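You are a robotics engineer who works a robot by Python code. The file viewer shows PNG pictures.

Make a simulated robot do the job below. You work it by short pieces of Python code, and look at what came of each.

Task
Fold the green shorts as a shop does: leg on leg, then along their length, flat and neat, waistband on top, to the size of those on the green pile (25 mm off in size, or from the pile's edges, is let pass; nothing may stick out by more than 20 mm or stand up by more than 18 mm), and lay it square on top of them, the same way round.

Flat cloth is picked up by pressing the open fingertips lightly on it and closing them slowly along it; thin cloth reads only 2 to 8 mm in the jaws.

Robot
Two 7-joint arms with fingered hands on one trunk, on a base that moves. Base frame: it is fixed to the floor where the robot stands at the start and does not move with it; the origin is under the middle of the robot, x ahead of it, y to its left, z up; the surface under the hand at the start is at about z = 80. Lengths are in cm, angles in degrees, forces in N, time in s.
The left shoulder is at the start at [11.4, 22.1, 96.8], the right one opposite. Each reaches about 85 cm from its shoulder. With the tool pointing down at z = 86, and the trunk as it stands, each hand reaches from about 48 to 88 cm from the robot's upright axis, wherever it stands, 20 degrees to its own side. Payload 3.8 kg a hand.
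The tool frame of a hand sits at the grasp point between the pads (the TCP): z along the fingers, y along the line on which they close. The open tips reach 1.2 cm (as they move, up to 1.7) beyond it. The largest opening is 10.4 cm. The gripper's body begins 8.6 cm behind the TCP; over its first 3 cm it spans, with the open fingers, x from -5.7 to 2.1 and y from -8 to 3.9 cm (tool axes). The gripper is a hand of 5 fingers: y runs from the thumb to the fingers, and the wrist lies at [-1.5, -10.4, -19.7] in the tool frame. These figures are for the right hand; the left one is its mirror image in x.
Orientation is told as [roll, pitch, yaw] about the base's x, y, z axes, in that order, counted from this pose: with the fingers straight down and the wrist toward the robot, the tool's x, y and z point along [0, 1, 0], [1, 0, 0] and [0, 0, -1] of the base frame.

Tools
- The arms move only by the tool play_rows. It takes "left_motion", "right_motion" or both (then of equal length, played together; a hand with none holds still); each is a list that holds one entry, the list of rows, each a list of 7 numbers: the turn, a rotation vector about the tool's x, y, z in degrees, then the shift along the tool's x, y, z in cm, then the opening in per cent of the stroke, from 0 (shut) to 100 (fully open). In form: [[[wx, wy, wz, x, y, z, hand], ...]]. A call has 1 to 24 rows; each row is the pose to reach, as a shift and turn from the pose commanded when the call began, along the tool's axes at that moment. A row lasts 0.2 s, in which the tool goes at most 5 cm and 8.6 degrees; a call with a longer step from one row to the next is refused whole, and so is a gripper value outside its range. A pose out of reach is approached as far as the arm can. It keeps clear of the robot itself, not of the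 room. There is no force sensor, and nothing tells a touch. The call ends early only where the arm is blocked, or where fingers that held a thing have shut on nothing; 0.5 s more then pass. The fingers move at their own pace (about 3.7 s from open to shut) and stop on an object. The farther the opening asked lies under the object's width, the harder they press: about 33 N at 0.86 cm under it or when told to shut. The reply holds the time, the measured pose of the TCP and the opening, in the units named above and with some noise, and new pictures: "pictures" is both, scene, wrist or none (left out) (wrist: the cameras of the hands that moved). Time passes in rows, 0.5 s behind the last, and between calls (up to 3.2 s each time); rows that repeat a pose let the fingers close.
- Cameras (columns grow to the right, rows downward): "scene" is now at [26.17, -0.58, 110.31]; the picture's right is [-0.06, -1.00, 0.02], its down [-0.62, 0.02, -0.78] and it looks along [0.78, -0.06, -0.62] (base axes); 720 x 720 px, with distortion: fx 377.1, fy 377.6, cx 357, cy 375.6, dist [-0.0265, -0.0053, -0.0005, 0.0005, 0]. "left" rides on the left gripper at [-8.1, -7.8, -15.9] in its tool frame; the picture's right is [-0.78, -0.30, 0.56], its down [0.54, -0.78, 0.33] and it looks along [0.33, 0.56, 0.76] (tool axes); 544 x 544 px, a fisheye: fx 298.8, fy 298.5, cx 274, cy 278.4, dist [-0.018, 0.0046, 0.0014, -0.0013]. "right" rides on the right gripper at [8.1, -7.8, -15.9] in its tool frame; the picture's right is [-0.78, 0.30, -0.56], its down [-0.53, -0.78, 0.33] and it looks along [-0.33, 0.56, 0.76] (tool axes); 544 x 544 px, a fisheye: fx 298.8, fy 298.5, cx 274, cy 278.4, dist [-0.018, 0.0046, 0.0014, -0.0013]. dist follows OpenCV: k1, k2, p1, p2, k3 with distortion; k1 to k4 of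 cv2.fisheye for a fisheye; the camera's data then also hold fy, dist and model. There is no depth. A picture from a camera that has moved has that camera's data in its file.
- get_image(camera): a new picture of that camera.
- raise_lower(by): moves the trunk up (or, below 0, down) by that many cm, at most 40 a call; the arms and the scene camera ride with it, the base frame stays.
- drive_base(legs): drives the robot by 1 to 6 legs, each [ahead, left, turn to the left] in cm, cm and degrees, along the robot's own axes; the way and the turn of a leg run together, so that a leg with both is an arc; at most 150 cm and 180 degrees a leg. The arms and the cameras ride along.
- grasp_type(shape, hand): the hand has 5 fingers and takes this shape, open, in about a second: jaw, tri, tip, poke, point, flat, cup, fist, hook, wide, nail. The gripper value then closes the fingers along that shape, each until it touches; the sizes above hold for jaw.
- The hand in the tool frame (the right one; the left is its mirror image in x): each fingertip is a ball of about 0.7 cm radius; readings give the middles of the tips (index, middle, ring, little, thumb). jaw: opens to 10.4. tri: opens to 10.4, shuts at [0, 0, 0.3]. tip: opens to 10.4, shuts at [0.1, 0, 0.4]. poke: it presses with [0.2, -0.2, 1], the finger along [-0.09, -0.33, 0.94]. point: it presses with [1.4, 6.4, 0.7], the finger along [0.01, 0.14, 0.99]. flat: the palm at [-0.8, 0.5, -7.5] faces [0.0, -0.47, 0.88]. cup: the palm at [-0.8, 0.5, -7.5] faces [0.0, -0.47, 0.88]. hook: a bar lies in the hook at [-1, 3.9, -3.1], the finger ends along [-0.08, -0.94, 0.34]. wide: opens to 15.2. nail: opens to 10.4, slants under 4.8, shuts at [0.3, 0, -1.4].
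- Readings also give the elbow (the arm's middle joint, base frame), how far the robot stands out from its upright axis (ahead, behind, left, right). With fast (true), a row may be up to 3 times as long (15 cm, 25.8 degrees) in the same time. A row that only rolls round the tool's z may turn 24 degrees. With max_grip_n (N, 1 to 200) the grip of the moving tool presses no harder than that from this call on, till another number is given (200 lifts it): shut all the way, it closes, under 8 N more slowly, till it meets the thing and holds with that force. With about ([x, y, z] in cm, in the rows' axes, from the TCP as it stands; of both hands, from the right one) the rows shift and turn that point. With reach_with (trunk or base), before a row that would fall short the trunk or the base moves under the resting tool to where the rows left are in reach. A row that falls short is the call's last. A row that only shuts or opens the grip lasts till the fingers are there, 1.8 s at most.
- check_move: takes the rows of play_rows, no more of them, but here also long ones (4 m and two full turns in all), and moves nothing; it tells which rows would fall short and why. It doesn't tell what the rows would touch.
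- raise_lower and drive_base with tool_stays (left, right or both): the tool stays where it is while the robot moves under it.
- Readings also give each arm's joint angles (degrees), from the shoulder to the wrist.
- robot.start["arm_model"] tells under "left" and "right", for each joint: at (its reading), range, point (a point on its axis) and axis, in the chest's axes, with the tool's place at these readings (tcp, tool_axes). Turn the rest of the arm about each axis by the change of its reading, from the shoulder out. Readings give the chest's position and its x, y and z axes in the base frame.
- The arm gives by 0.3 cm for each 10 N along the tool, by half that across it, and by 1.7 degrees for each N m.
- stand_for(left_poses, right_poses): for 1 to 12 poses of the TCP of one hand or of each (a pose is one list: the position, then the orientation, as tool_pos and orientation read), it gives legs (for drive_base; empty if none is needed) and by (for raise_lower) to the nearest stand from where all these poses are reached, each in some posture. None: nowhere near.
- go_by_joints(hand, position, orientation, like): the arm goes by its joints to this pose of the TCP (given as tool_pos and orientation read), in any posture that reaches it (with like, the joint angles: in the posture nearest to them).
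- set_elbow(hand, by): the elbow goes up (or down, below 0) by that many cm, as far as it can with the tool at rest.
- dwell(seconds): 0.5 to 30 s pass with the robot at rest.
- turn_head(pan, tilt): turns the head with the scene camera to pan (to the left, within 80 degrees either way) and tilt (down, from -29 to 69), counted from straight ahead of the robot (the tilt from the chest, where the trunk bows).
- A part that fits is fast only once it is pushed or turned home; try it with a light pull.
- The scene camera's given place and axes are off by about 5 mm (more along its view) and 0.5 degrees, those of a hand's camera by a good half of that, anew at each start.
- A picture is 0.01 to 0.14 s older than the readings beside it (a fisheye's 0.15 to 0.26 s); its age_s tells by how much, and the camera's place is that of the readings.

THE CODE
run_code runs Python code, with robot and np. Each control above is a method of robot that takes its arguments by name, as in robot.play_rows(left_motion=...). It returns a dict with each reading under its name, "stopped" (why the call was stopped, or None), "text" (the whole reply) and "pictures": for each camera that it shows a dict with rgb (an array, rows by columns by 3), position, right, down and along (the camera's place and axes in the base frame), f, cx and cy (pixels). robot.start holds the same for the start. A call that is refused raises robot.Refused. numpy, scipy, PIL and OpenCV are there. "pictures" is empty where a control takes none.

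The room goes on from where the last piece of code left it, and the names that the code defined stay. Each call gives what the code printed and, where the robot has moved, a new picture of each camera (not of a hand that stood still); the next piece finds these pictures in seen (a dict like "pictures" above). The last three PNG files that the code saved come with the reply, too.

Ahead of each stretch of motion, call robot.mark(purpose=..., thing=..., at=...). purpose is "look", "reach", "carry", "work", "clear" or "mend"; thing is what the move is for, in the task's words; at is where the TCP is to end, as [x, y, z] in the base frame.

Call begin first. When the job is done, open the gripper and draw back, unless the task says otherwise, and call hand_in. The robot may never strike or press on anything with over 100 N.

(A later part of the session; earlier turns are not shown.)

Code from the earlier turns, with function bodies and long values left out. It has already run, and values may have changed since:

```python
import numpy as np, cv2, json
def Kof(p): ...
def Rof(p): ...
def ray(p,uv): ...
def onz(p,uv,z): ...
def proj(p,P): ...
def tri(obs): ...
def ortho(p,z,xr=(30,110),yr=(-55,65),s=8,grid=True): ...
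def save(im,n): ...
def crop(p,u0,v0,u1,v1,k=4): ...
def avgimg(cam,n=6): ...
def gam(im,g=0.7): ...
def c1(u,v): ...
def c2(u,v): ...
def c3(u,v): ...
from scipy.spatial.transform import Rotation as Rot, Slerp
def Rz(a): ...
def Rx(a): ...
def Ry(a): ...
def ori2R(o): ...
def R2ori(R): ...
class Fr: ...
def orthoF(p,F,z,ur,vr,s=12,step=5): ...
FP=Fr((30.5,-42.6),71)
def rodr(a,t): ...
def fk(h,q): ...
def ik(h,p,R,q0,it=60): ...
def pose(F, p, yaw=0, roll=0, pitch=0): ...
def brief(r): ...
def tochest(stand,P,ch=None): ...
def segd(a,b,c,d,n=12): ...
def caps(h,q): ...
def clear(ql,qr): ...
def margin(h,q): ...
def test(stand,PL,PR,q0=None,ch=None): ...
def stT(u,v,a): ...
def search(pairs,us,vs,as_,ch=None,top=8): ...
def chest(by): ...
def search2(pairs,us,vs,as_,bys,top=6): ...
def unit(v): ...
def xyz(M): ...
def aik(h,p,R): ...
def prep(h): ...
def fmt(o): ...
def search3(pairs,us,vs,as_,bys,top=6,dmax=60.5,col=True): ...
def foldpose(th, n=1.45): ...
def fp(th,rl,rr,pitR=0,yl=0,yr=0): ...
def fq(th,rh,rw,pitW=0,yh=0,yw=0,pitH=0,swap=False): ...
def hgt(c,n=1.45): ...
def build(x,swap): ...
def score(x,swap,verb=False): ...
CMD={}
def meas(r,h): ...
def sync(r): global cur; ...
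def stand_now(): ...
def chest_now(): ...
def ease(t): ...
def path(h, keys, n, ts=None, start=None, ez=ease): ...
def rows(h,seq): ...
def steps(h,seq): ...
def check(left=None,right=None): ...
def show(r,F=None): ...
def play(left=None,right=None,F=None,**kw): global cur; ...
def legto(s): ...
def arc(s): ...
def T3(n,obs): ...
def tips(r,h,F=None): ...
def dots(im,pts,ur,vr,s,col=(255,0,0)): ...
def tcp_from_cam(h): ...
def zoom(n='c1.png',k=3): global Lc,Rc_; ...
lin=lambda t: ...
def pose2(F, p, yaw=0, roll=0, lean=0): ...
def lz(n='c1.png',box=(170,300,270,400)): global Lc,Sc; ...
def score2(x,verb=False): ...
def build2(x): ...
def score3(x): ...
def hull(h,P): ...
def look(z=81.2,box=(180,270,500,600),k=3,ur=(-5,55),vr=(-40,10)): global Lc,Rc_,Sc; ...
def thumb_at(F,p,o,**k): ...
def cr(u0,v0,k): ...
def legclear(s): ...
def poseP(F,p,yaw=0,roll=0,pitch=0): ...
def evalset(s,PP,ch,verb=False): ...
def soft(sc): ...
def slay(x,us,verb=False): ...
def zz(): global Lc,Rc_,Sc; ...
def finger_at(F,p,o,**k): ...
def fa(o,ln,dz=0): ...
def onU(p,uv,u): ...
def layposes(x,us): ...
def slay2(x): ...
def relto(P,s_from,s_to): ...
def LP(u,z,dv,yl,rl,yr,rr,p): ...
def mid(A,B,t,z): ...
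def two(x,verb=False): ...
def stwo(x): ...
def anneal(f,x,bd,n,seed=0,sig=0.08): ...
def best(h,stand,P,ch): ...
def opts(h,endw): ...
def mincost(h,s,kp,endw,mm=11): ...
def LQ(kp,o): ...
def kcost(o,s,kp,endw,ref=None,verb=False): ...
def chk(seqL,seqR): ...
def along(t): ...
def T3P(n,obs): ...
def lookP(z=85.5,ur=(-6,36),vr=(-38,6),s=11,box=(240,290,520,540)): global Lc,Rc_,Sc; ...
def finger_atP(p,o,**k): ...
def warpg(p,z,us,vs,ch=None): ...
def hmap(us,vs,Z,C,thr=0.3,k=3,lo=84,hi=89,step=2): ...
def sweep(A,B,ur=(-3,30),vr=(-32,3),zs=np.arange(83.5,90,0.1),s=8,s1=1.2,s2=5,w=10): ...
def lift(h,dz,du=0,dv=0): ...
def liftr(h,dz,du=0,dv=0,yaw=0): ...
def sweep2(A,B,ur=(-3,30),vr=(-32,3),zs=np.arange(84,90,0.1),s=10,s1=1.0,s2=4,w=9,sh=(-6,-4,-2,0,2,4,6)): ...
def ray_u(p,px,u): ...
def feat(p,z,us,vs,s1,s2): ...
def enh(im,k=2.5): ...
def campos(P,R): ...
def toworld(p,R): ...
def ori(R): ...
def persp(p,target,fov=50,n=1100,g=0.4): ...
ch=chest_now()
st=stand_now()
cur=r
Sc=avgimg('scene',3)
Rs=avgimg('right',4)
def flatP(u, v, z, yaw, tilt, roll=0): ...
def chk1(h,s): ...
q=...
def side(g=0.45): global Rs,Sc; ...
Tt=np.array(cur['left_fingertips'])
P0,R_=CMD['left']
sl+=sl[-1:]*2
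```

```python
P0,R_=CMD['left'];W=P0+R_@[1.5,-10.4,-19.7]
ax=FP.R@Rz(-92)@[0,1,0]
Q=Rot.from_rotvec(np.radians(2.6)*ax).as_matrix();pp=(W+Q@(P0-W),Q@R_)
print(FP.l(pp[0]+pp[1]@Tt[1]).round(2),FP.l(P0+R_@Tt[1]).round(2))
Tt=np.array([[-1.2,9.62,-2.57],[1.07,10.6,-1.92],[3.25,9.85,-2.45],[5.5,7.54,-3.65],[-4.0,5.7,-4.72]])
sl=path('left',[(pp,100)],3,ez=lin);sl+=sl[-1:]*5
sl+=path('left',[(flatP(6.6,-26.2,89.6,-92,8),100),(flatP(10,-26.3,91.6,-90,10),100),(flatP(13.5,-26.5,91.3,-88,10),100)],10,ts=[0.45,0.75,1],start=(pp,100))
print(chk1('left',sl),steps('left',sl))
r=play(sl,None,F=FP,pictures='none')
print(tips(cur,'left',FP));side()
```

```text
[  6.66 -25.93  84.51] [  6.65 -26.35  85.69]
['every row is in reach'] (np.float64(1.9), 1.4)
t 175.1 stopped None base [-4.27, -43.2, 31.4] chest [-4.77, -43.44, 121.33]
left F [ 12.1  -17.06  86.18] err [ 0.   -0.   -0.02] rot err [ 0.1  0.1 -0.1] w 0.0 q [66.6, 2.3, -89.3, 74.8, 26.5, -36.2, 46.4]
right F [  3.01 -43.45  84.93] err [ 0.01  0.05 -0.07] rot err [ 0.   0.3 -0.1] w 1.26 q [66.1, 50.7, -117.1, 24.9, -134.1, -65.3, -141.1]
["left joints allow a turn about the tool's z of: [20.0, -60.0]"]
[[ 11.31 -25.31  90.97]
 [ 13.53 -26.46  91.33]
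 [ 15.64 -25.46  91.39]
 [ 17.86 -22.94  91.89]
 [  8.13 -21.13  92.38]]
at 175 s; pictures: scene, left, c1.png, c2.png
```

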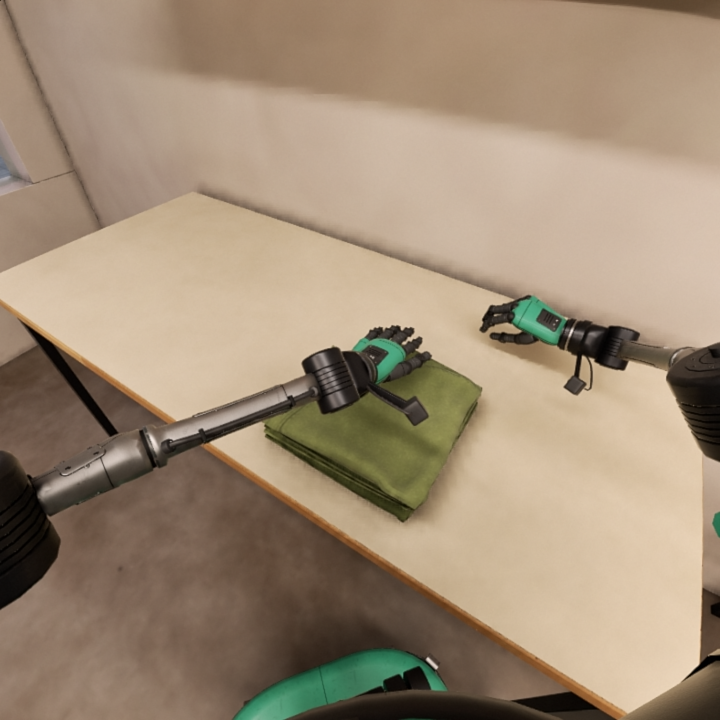

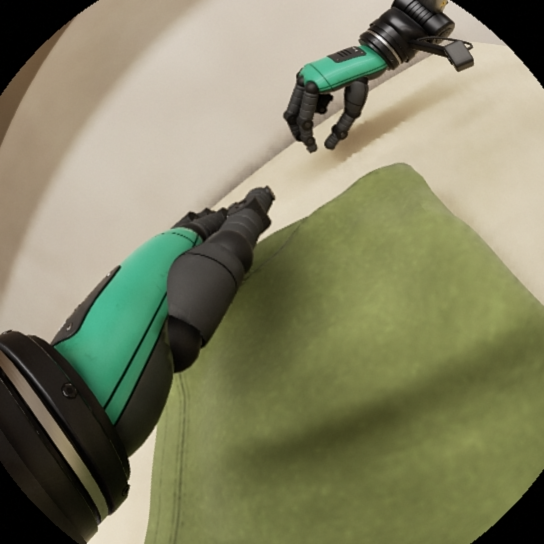

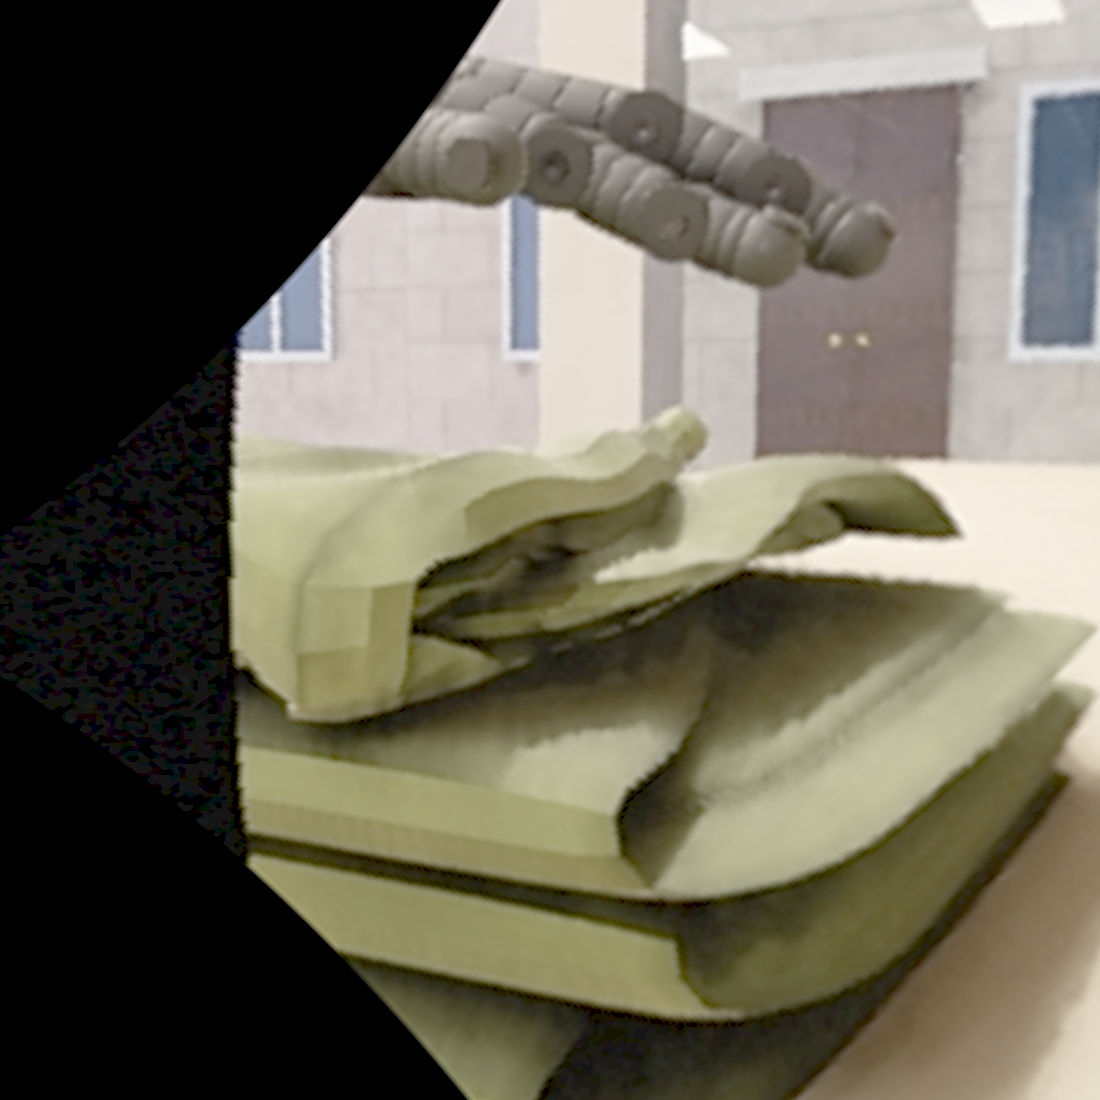

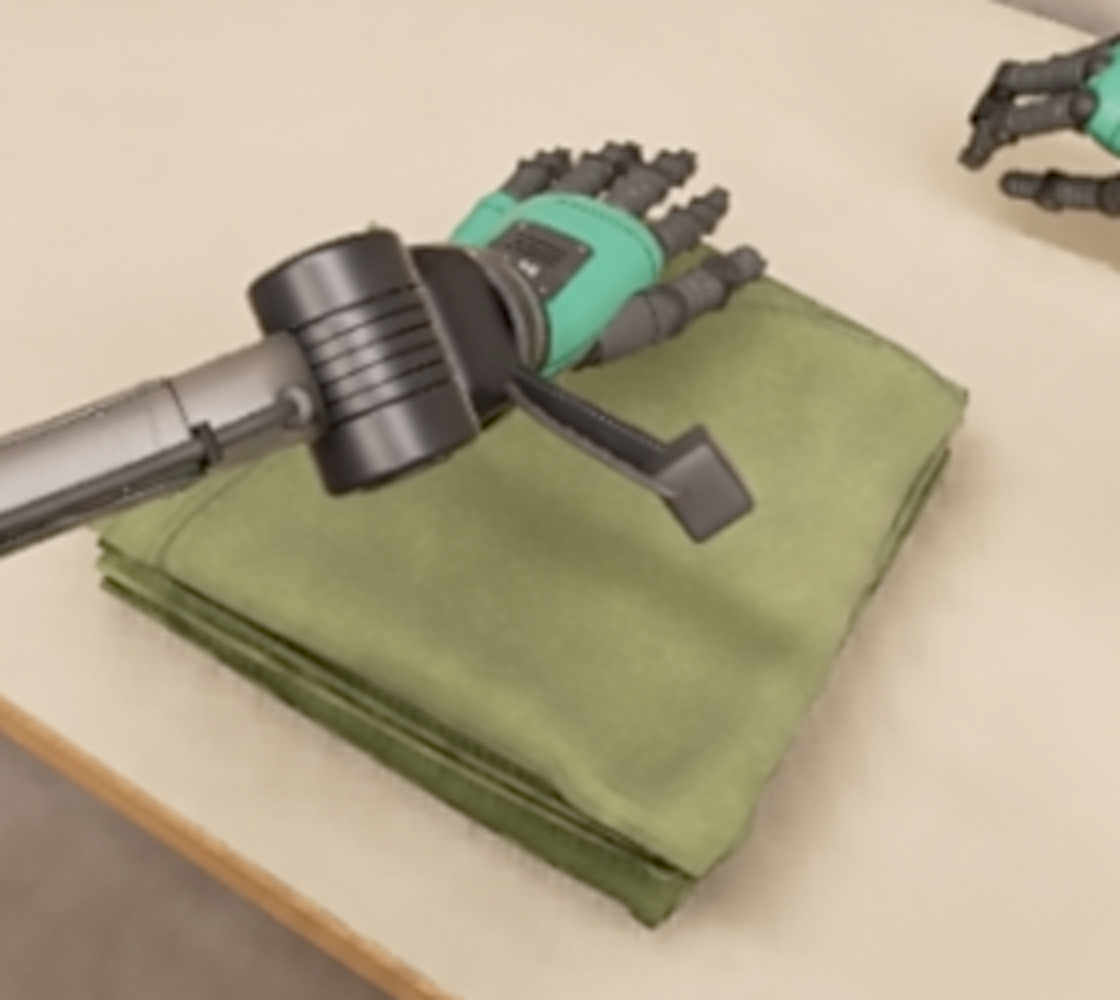

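```python
p1=flatP(13.6,-26.6,84.6,-88,10)
sl=path('left',[(flatP(13.6,-26.6,86.8,-88,9),100),(p1,100)],7,ts=[0.6,1]);sl+=sl[-1:]*5
sl+=path('left',[(flatP(13.8,-26.6,89.4,-88,10),100),(flatP(19,-23,91.8,-85,10),100),(flatP(23.9,-18.3,90.8,-80,10),100)],12,ts=[0.38,0.7,1],start=(p1,100))
print(chk1('left',sl),steps('left',sl),len(sl))
if all('short' not in l for l in chk1('left',sl)):
    robot.mark(purpose='work',thing='press the leg hems of the green shorts flat',at=list(map(float,p1[0])))
    r=play(sl,None,F=FP,pictures='none')
    print(tips(cur,'left',FP));side()
```

```text
['every row is in reach'] (np.float64(2.6), 1.4) 24
t 180.4 stopped None base [-4.27, -43.2, 31.4] chest [-4.75, -43.43, 121.25]
left F [21.2  -9.17 85.7 ] err [ 0.   -0.03  0.  ] rot err [0.  0.  0.1] w 9.58 q [64.2, 21.5, -86.9, 91.4, 20.3, -39.5, 52.9]
right F [  3.02 -43.44  84.92] err [ 0.02  0.06 -0.08] rot err [ 0.   0.3 -0.1] w 1.26 q [66.4, 51.0, -117.1, 25.4, -134.2, -65.1, -141.2]
["left joints allow a turn about the tool's z of: [30.0, -110.0]"]
[[ 21.47 -17.6   91.04]
 [ 23.86 -18.07  90.31]
 [ 26.   -17.09  91.02]
 [ 27.78 -14.21  91.55]
 [ 17.89 -13.82  91.9 ]]
at 180 s; pictures: scene, left, c1.png, c2.png
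```

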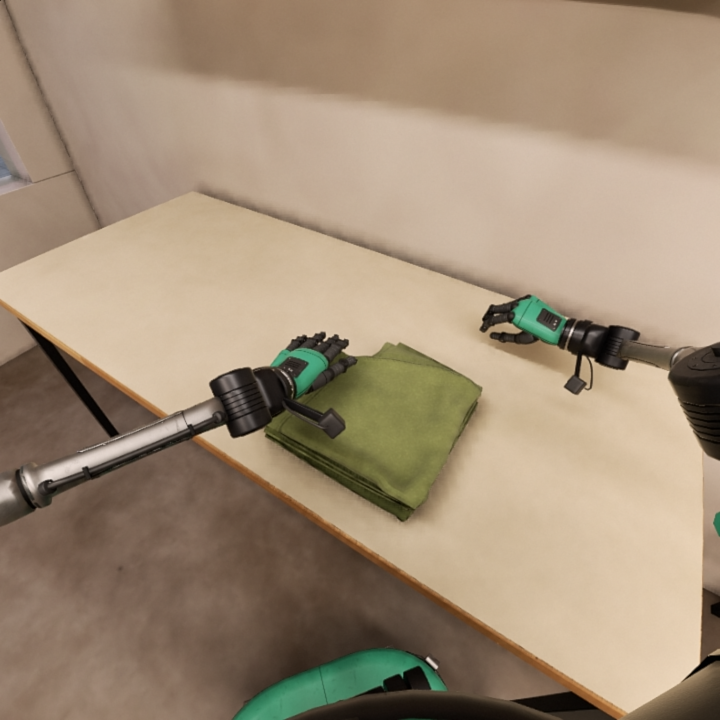

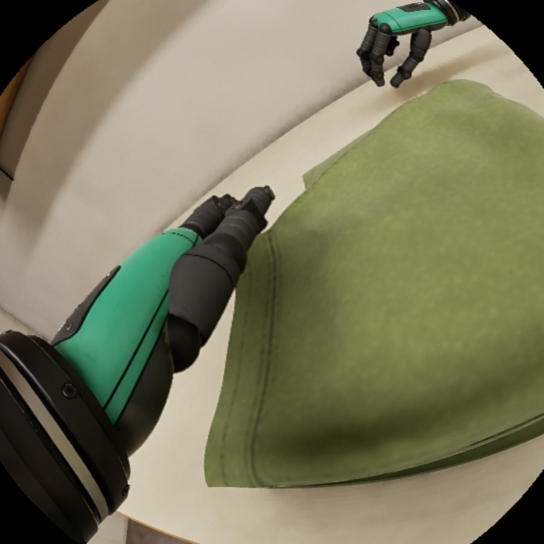

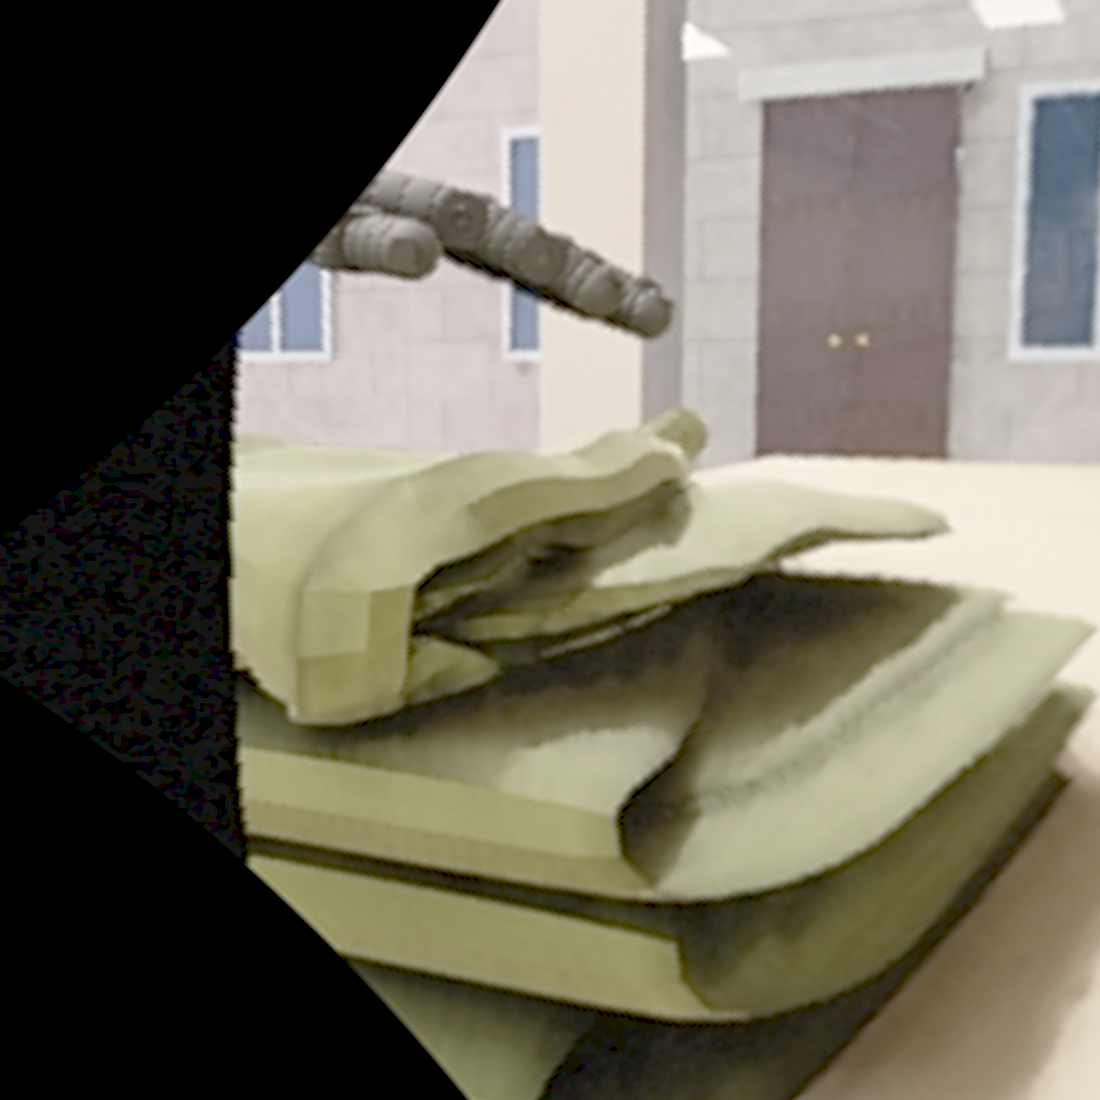

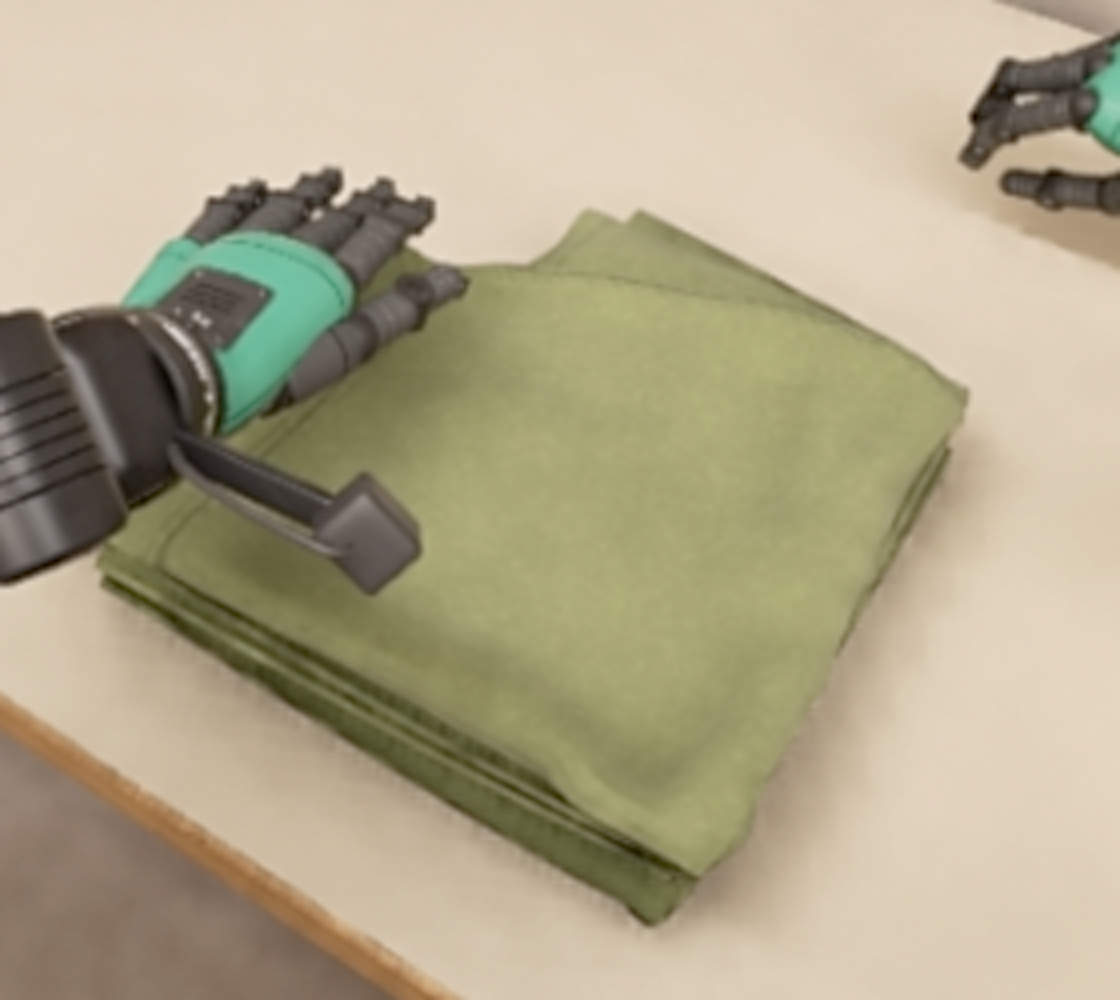

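```python
p1=flatP(24.0,-18.6,84.2,-82,10)
sl=path('left',[(flatP(24.0,-18.7,86.6,-82,8),100),(p1,100)],7,ts=[0.6,1]);sl+=sl[-1:]*10
sl+=path('left',[(flatP(24.0,-18.6,89.0,-82,10),100),(flatP(24.3,-17.0,92.0,-81,11),100)],7,ts=[0.6,1],start=(p1,100))
print(chk1('left',sl),steps('left',sl),len(sl))
if all('short' not in l for l in chk1('left',sl)):
    robot.mark(purpose='work',thing='press the waistband corner of the green shorts flat',at=list(map(float,p1[0])))
    r=play(sl,None,F=FP,pictures='none')
    print(tips(cur,'left',FP));side()
```

```text
['every row is in reach'] (np.float64(1.5), 1.0) 24
t 185.6 stopped None base [-4.27, -43.2, 31.4] chest [-4.77, -43.44, 121.26]
left F [21.67 -7.71 87.16] err [-0.07 -0.    0.1 ] rot err [-0.3  0.  -0.2] w 9.58 q [66.1, 25.0, -86.9, 95.5, 24.6, -40.0, 50.2]
right F [  3.   -43.43  84.93] err [ 0.    0.07 -0.07] rot err [ 0.   0.3 -0.1] w 1.26 q [66.4, 50.9, -117.1, 25.4, -134.2, -65.2, -141.2]
["left joints allow a turn about the tool's z of: [20.0, -130.0]"]
[[ 21.75 -16.24  92.24]
 [ 24.22 -17.04  92.12]
 [ 26.26 -15.63  92.34]
 [ 28.15 -12.98  92.92]
 [ 18.22 -12.29  93.27]]
at 186 s; pictures: scene, left, c1.png, c2.png
```

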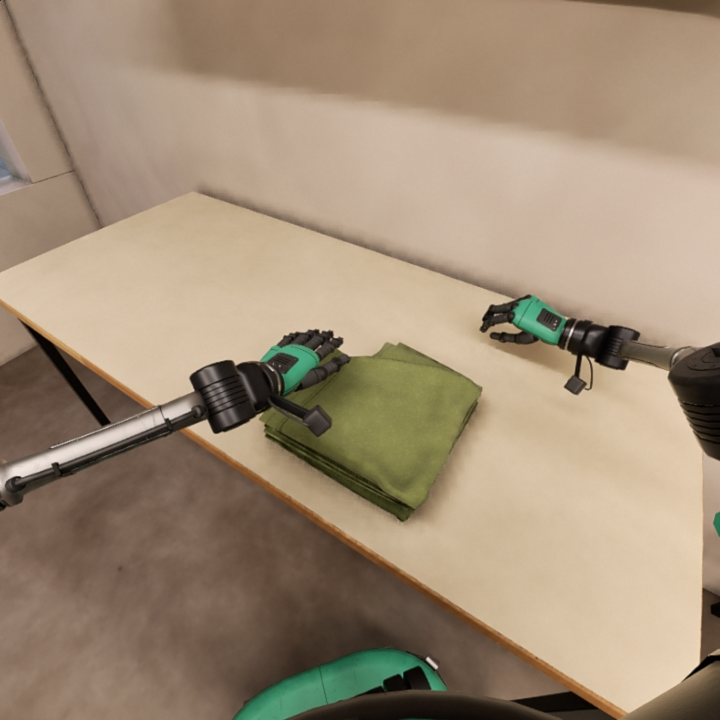

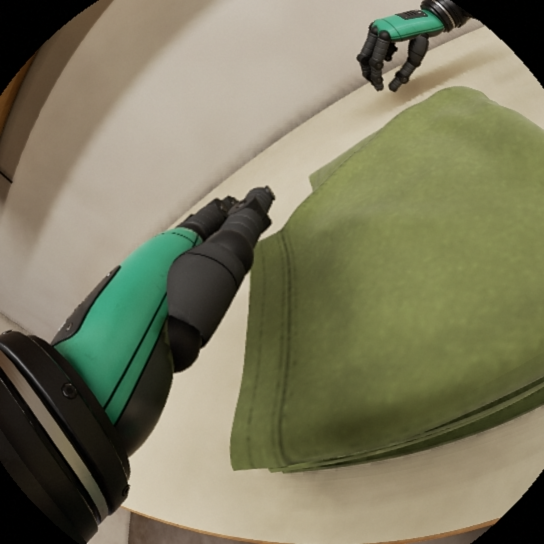

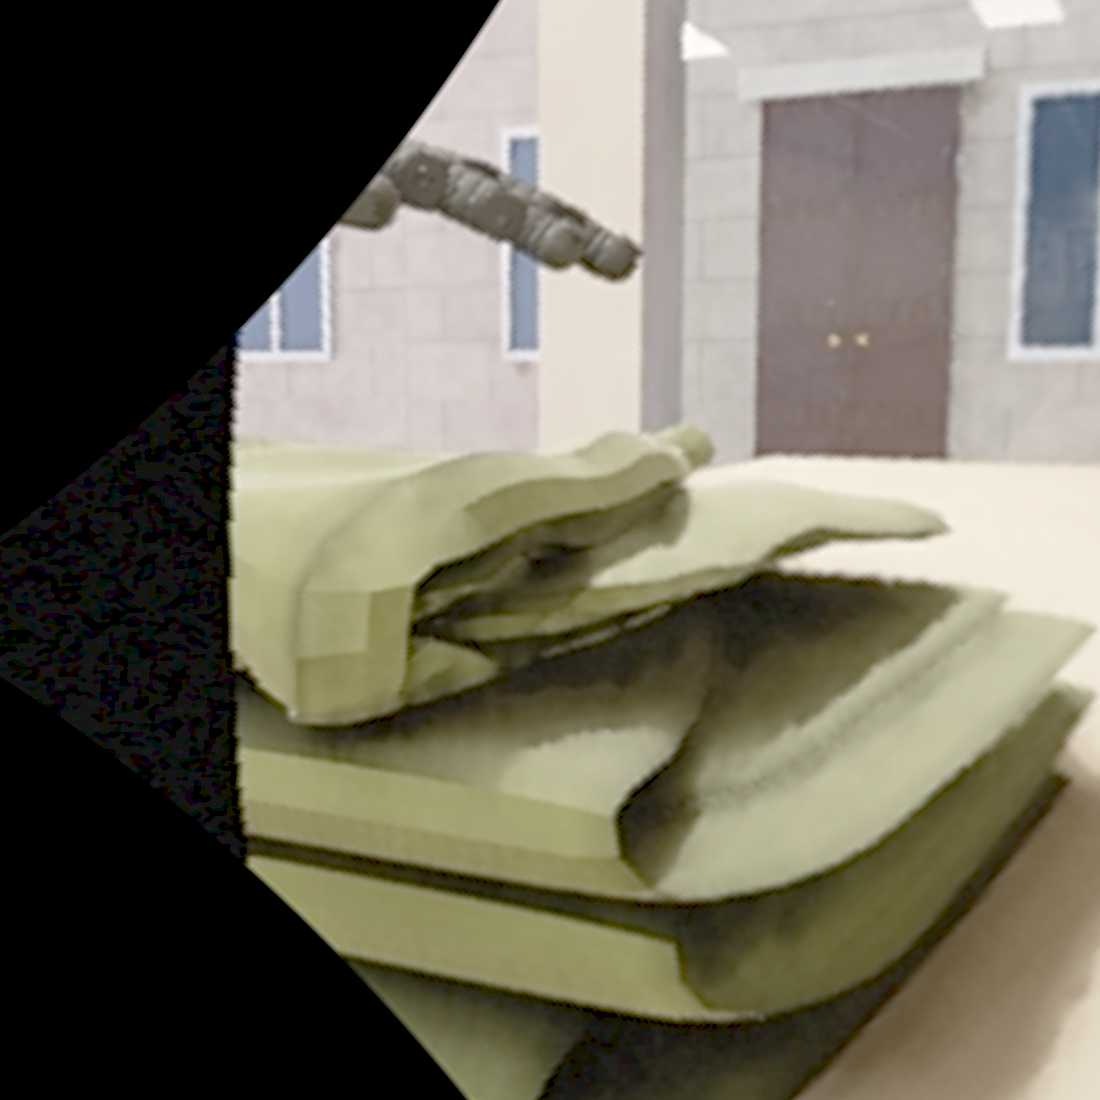

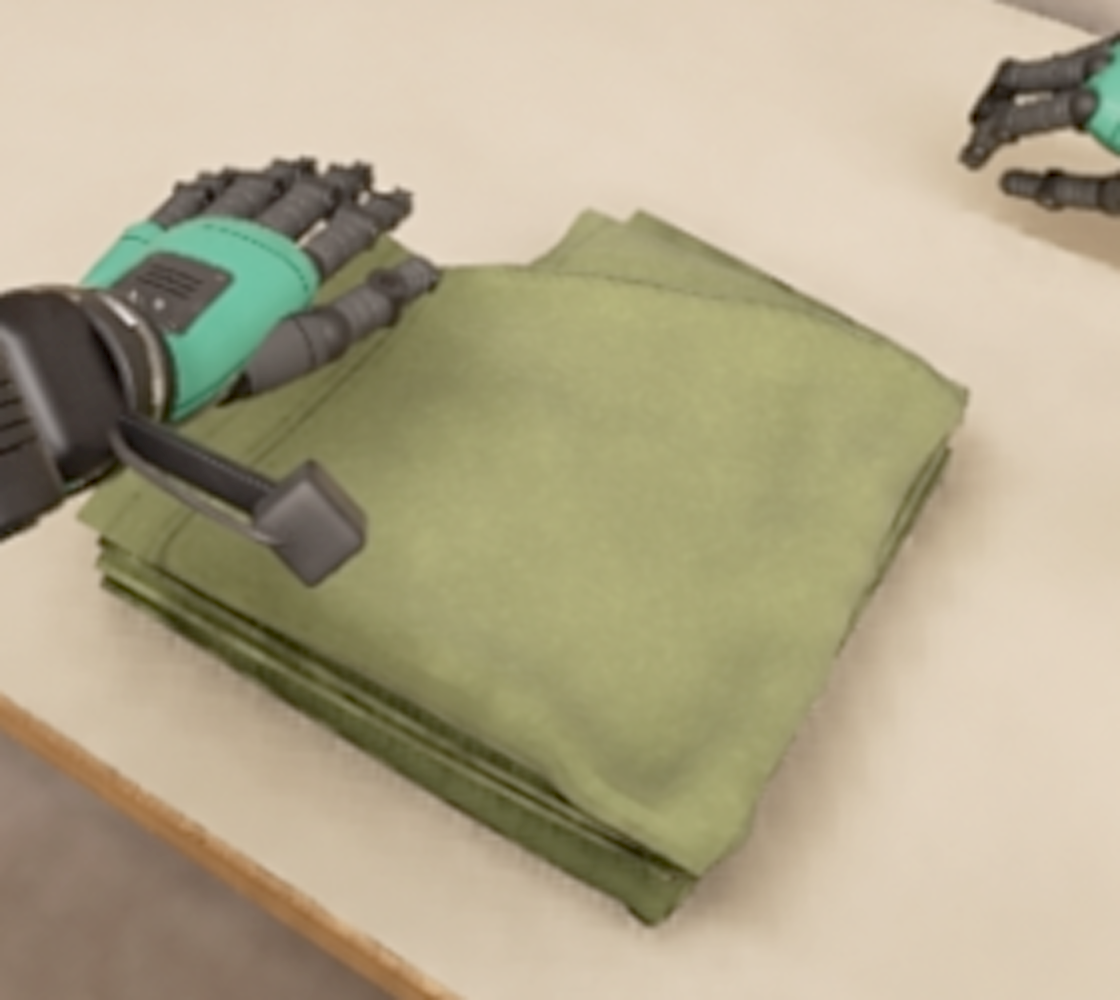

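```python
Lc=avgimg('left',8);Sc=avgimg('scene',12)
print(FP.l(np.array(Lc['position'])))
o=sweep2(Sc,Lc,zs=np.arange(84.5,90,0.1),s1=1.4,s2=4,w=10,sh=(-9,-6,-3,0,3,6,9,12));save(hmap(*o,thr=0.35,k=3),'c1.png')
save(persp(Lc,[4,-14,87],60,g=0.6),'c2.png')
save(persp(Rs,[5,-17,86.5],40,g=0.6),'c3.png')
```

```text
[ 11.8661587    3.13398749 100.08      ]
shift scores [0.187 0.186 0.181 0.18  0.18  0.178 0.197 0.211]
at 186 s; pictures: c1.png, c2.png, c3.png
```

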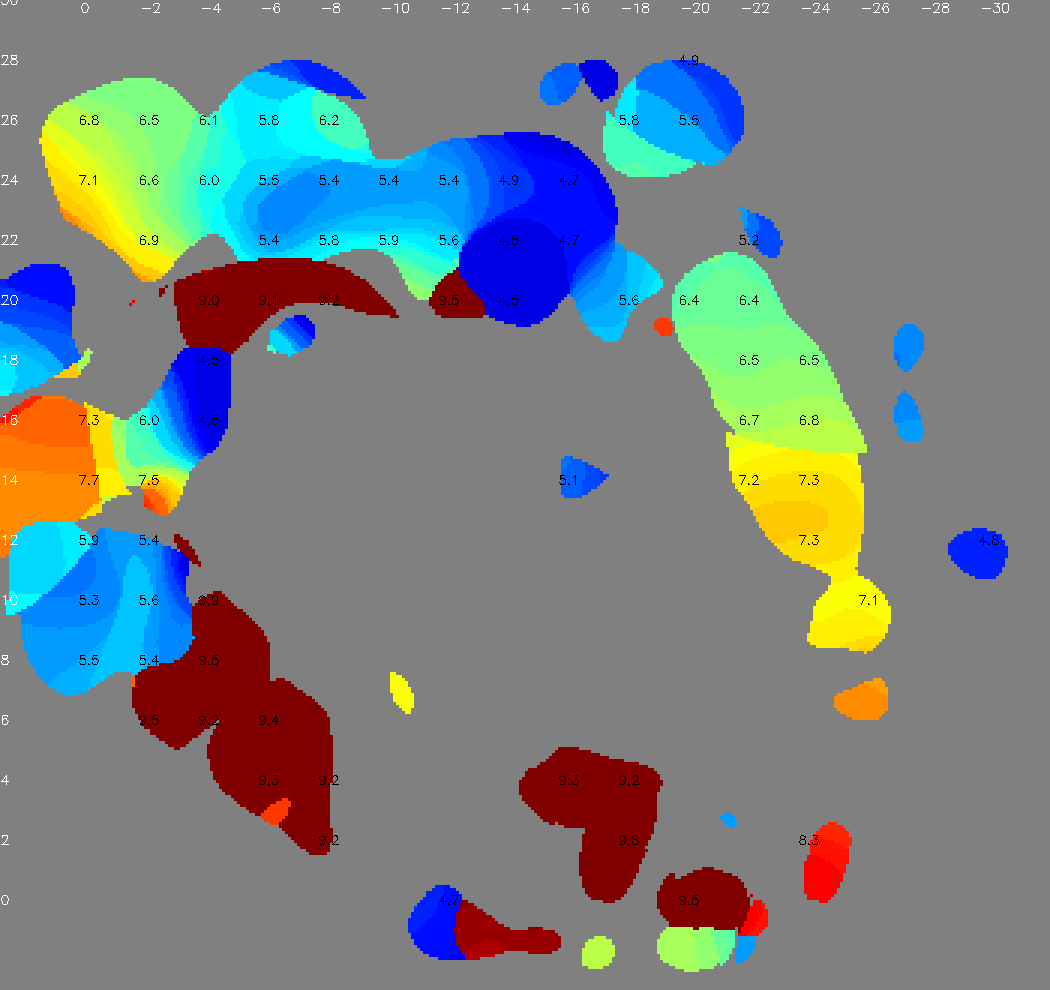

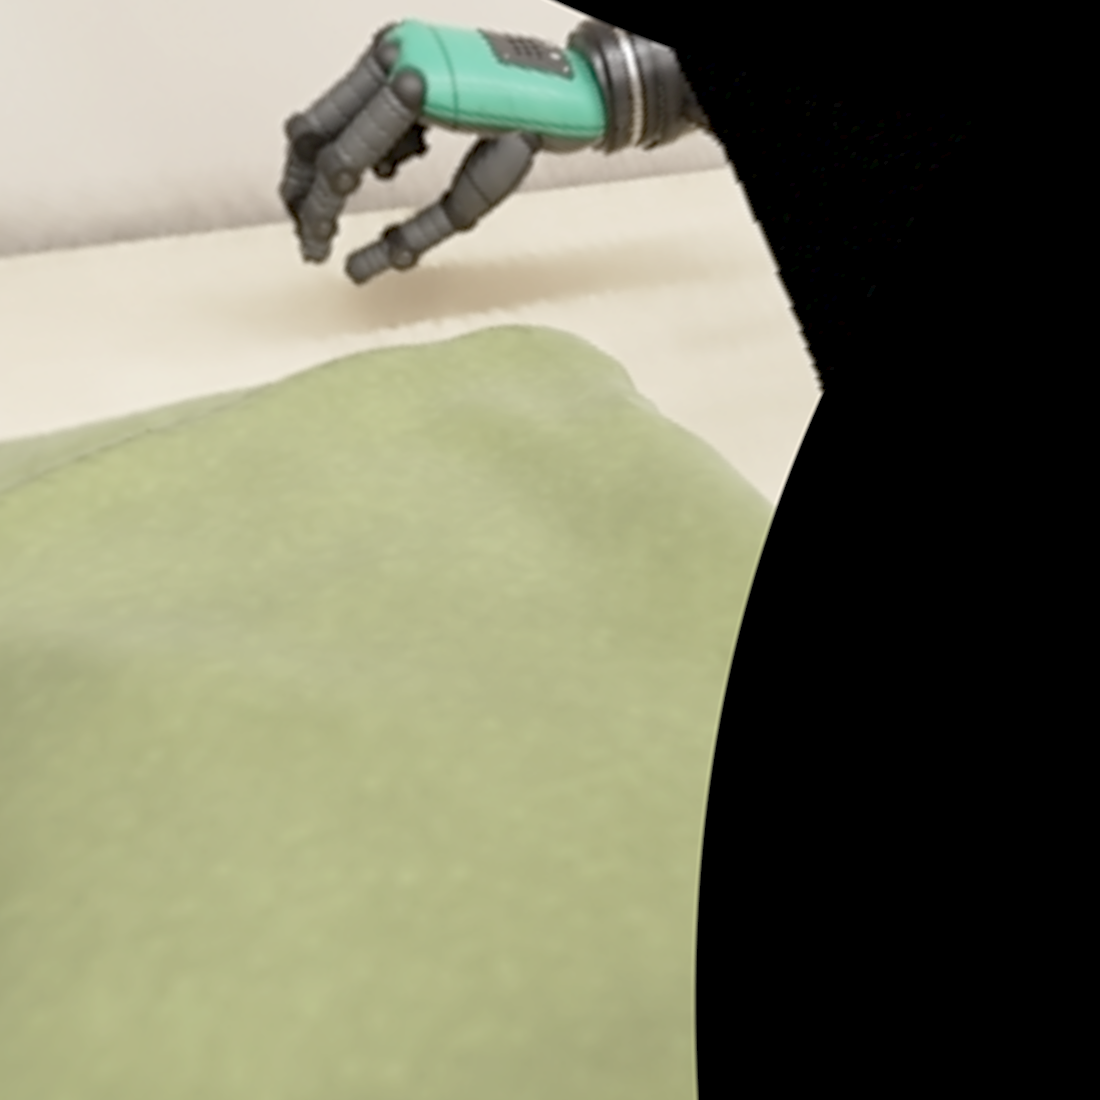

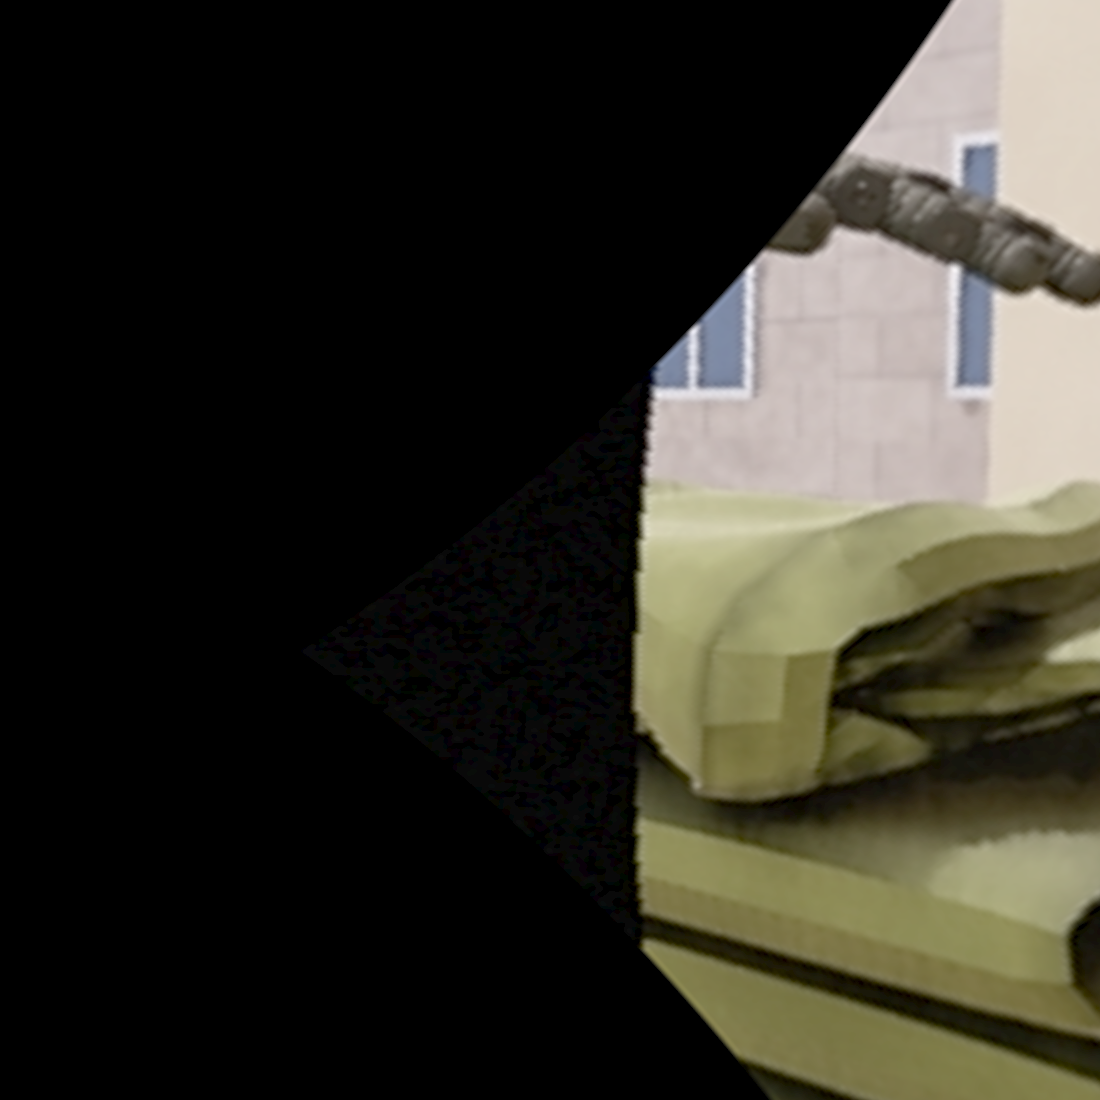

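```python
p1=flatP(3.1,-19.2,86.2,-90,2)
print(FP.l(p1[0]+Tt@p1[1].T).round(1).tolist(),'wrist',FP.l(p1[0]+p1[1]@[1.5,-10.4,-19.7]).round(1),'cam',FP.l(p1[0]+p1[1]@[-8.1,-7.8,-15.9]).round(1))
sl=path('left',[(flatP(12,-18.5,92.3,-86,6),100),(flatP(3.4,-19.2,89.9,-90,2),100),(p1,100)],17,ts=[0.36,0.7,1])
print(chk1('left',sl),steps('left',sl),len(sl))
q=np.array(cur['left_joint angles'])
for i,s_ in enumerate(sl):
    q,e,pts=ik('left',*tochest(st,s_[:2],ch),q)
    if i%4==0: print(q.round(),round(e,2),'elbow',FP.l(toworld(pts[3],np.eye(3))[0]).round())
```

```text
[[0.8, -18.0, 86.4], [3.1, -19.2, 86.2], [5.3, -18.3, 86.3], [7.5, -15.7, 86.4], [-2.0, -13.6, 86.6]] wrist [ 3.5  7.5 93. ] cam [-6.1  3.5 90.7]
['every row is in reach'] (np.float64(2.4), 1.7) 17
[ 58.  23. -79.  96.  23. -43.  43.] 0.0 elbow [ 28.  40. 105.]
[ 50.  17. -76.  98.  13. -46.  43.] 0.0 elbow [ 25.  39. 101.]
[ 41.   9. -77.  97.  -0. -44.  44.] 0.0 elbow [20. 37. 98.]
[ 36.   6. -77.  92.  -7. -39.  45.] 0.0 elbow [17. 38. 96.]
[ 33.   5. -77.  88. -10. -36.  45.] 0.0 elbow [16. 38. 95.]
at 186 s; pictures: scene
```

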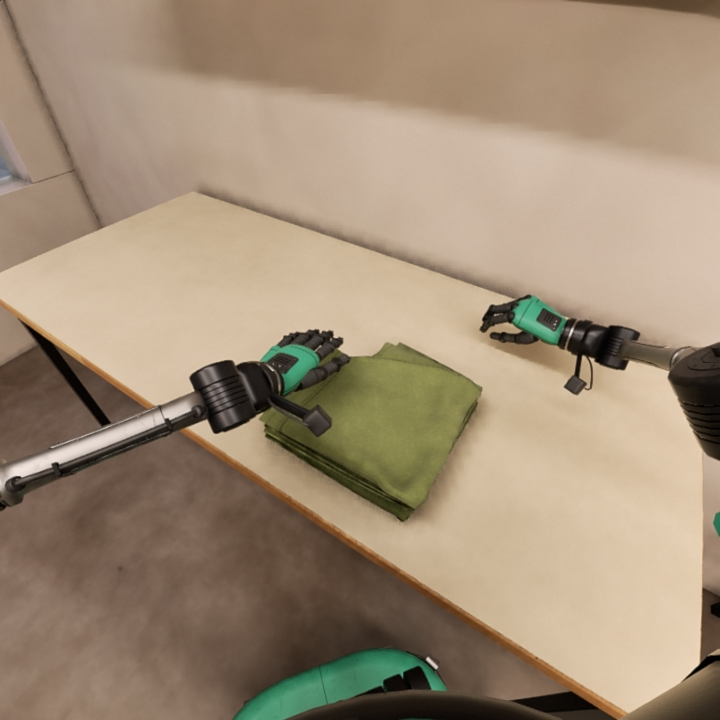

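```python
robot.mark(purpose='work',thing='press the fold of the green shorts flat',at=list(map(float,p1[0])))
r=play(sl,None,F=FP,pictures='none')
print(tips(cur,'left',FP));side()
Lc=avgimg('left',3);save(gam(Lc['rgb'],0.6),'c3.png')
```

```text
t 189.5 stopped None base [-4.27, -43.2, 31.4] chest [-4.85, -43.42, 121.28]
left F [  1.91 -10.58  80.3 ] err [-0.12 -0.07  0.47] rot err [-0.6  0.1 -0. ] w 0.0 q [46.7, 6.4, -90.8, 88.2, -12.6, -38.5, 65.4]
right F [  2.99 -43.39  84.97] err [-0.01  0.11 -0.03] rot err [ 0.   0.3 -0.1] w 1.26 q [66.3, 50.9, -117.1, 25.3, -134.2, -65.2, -141.2]
["left joints allow a turn about the tool's z of: [120.0, -50.0]"]
[[  0.71 -18.09  86.93]
 [  3.03 -19.27  86.95]
 [  5.18 -18.32  86.93]
 [  7.51 -15.77  86.99]
 [ -2.2  -13.54  86.98]]
at 190 s; pictures: scene, left, c1.png, c2.png, c3.png
```

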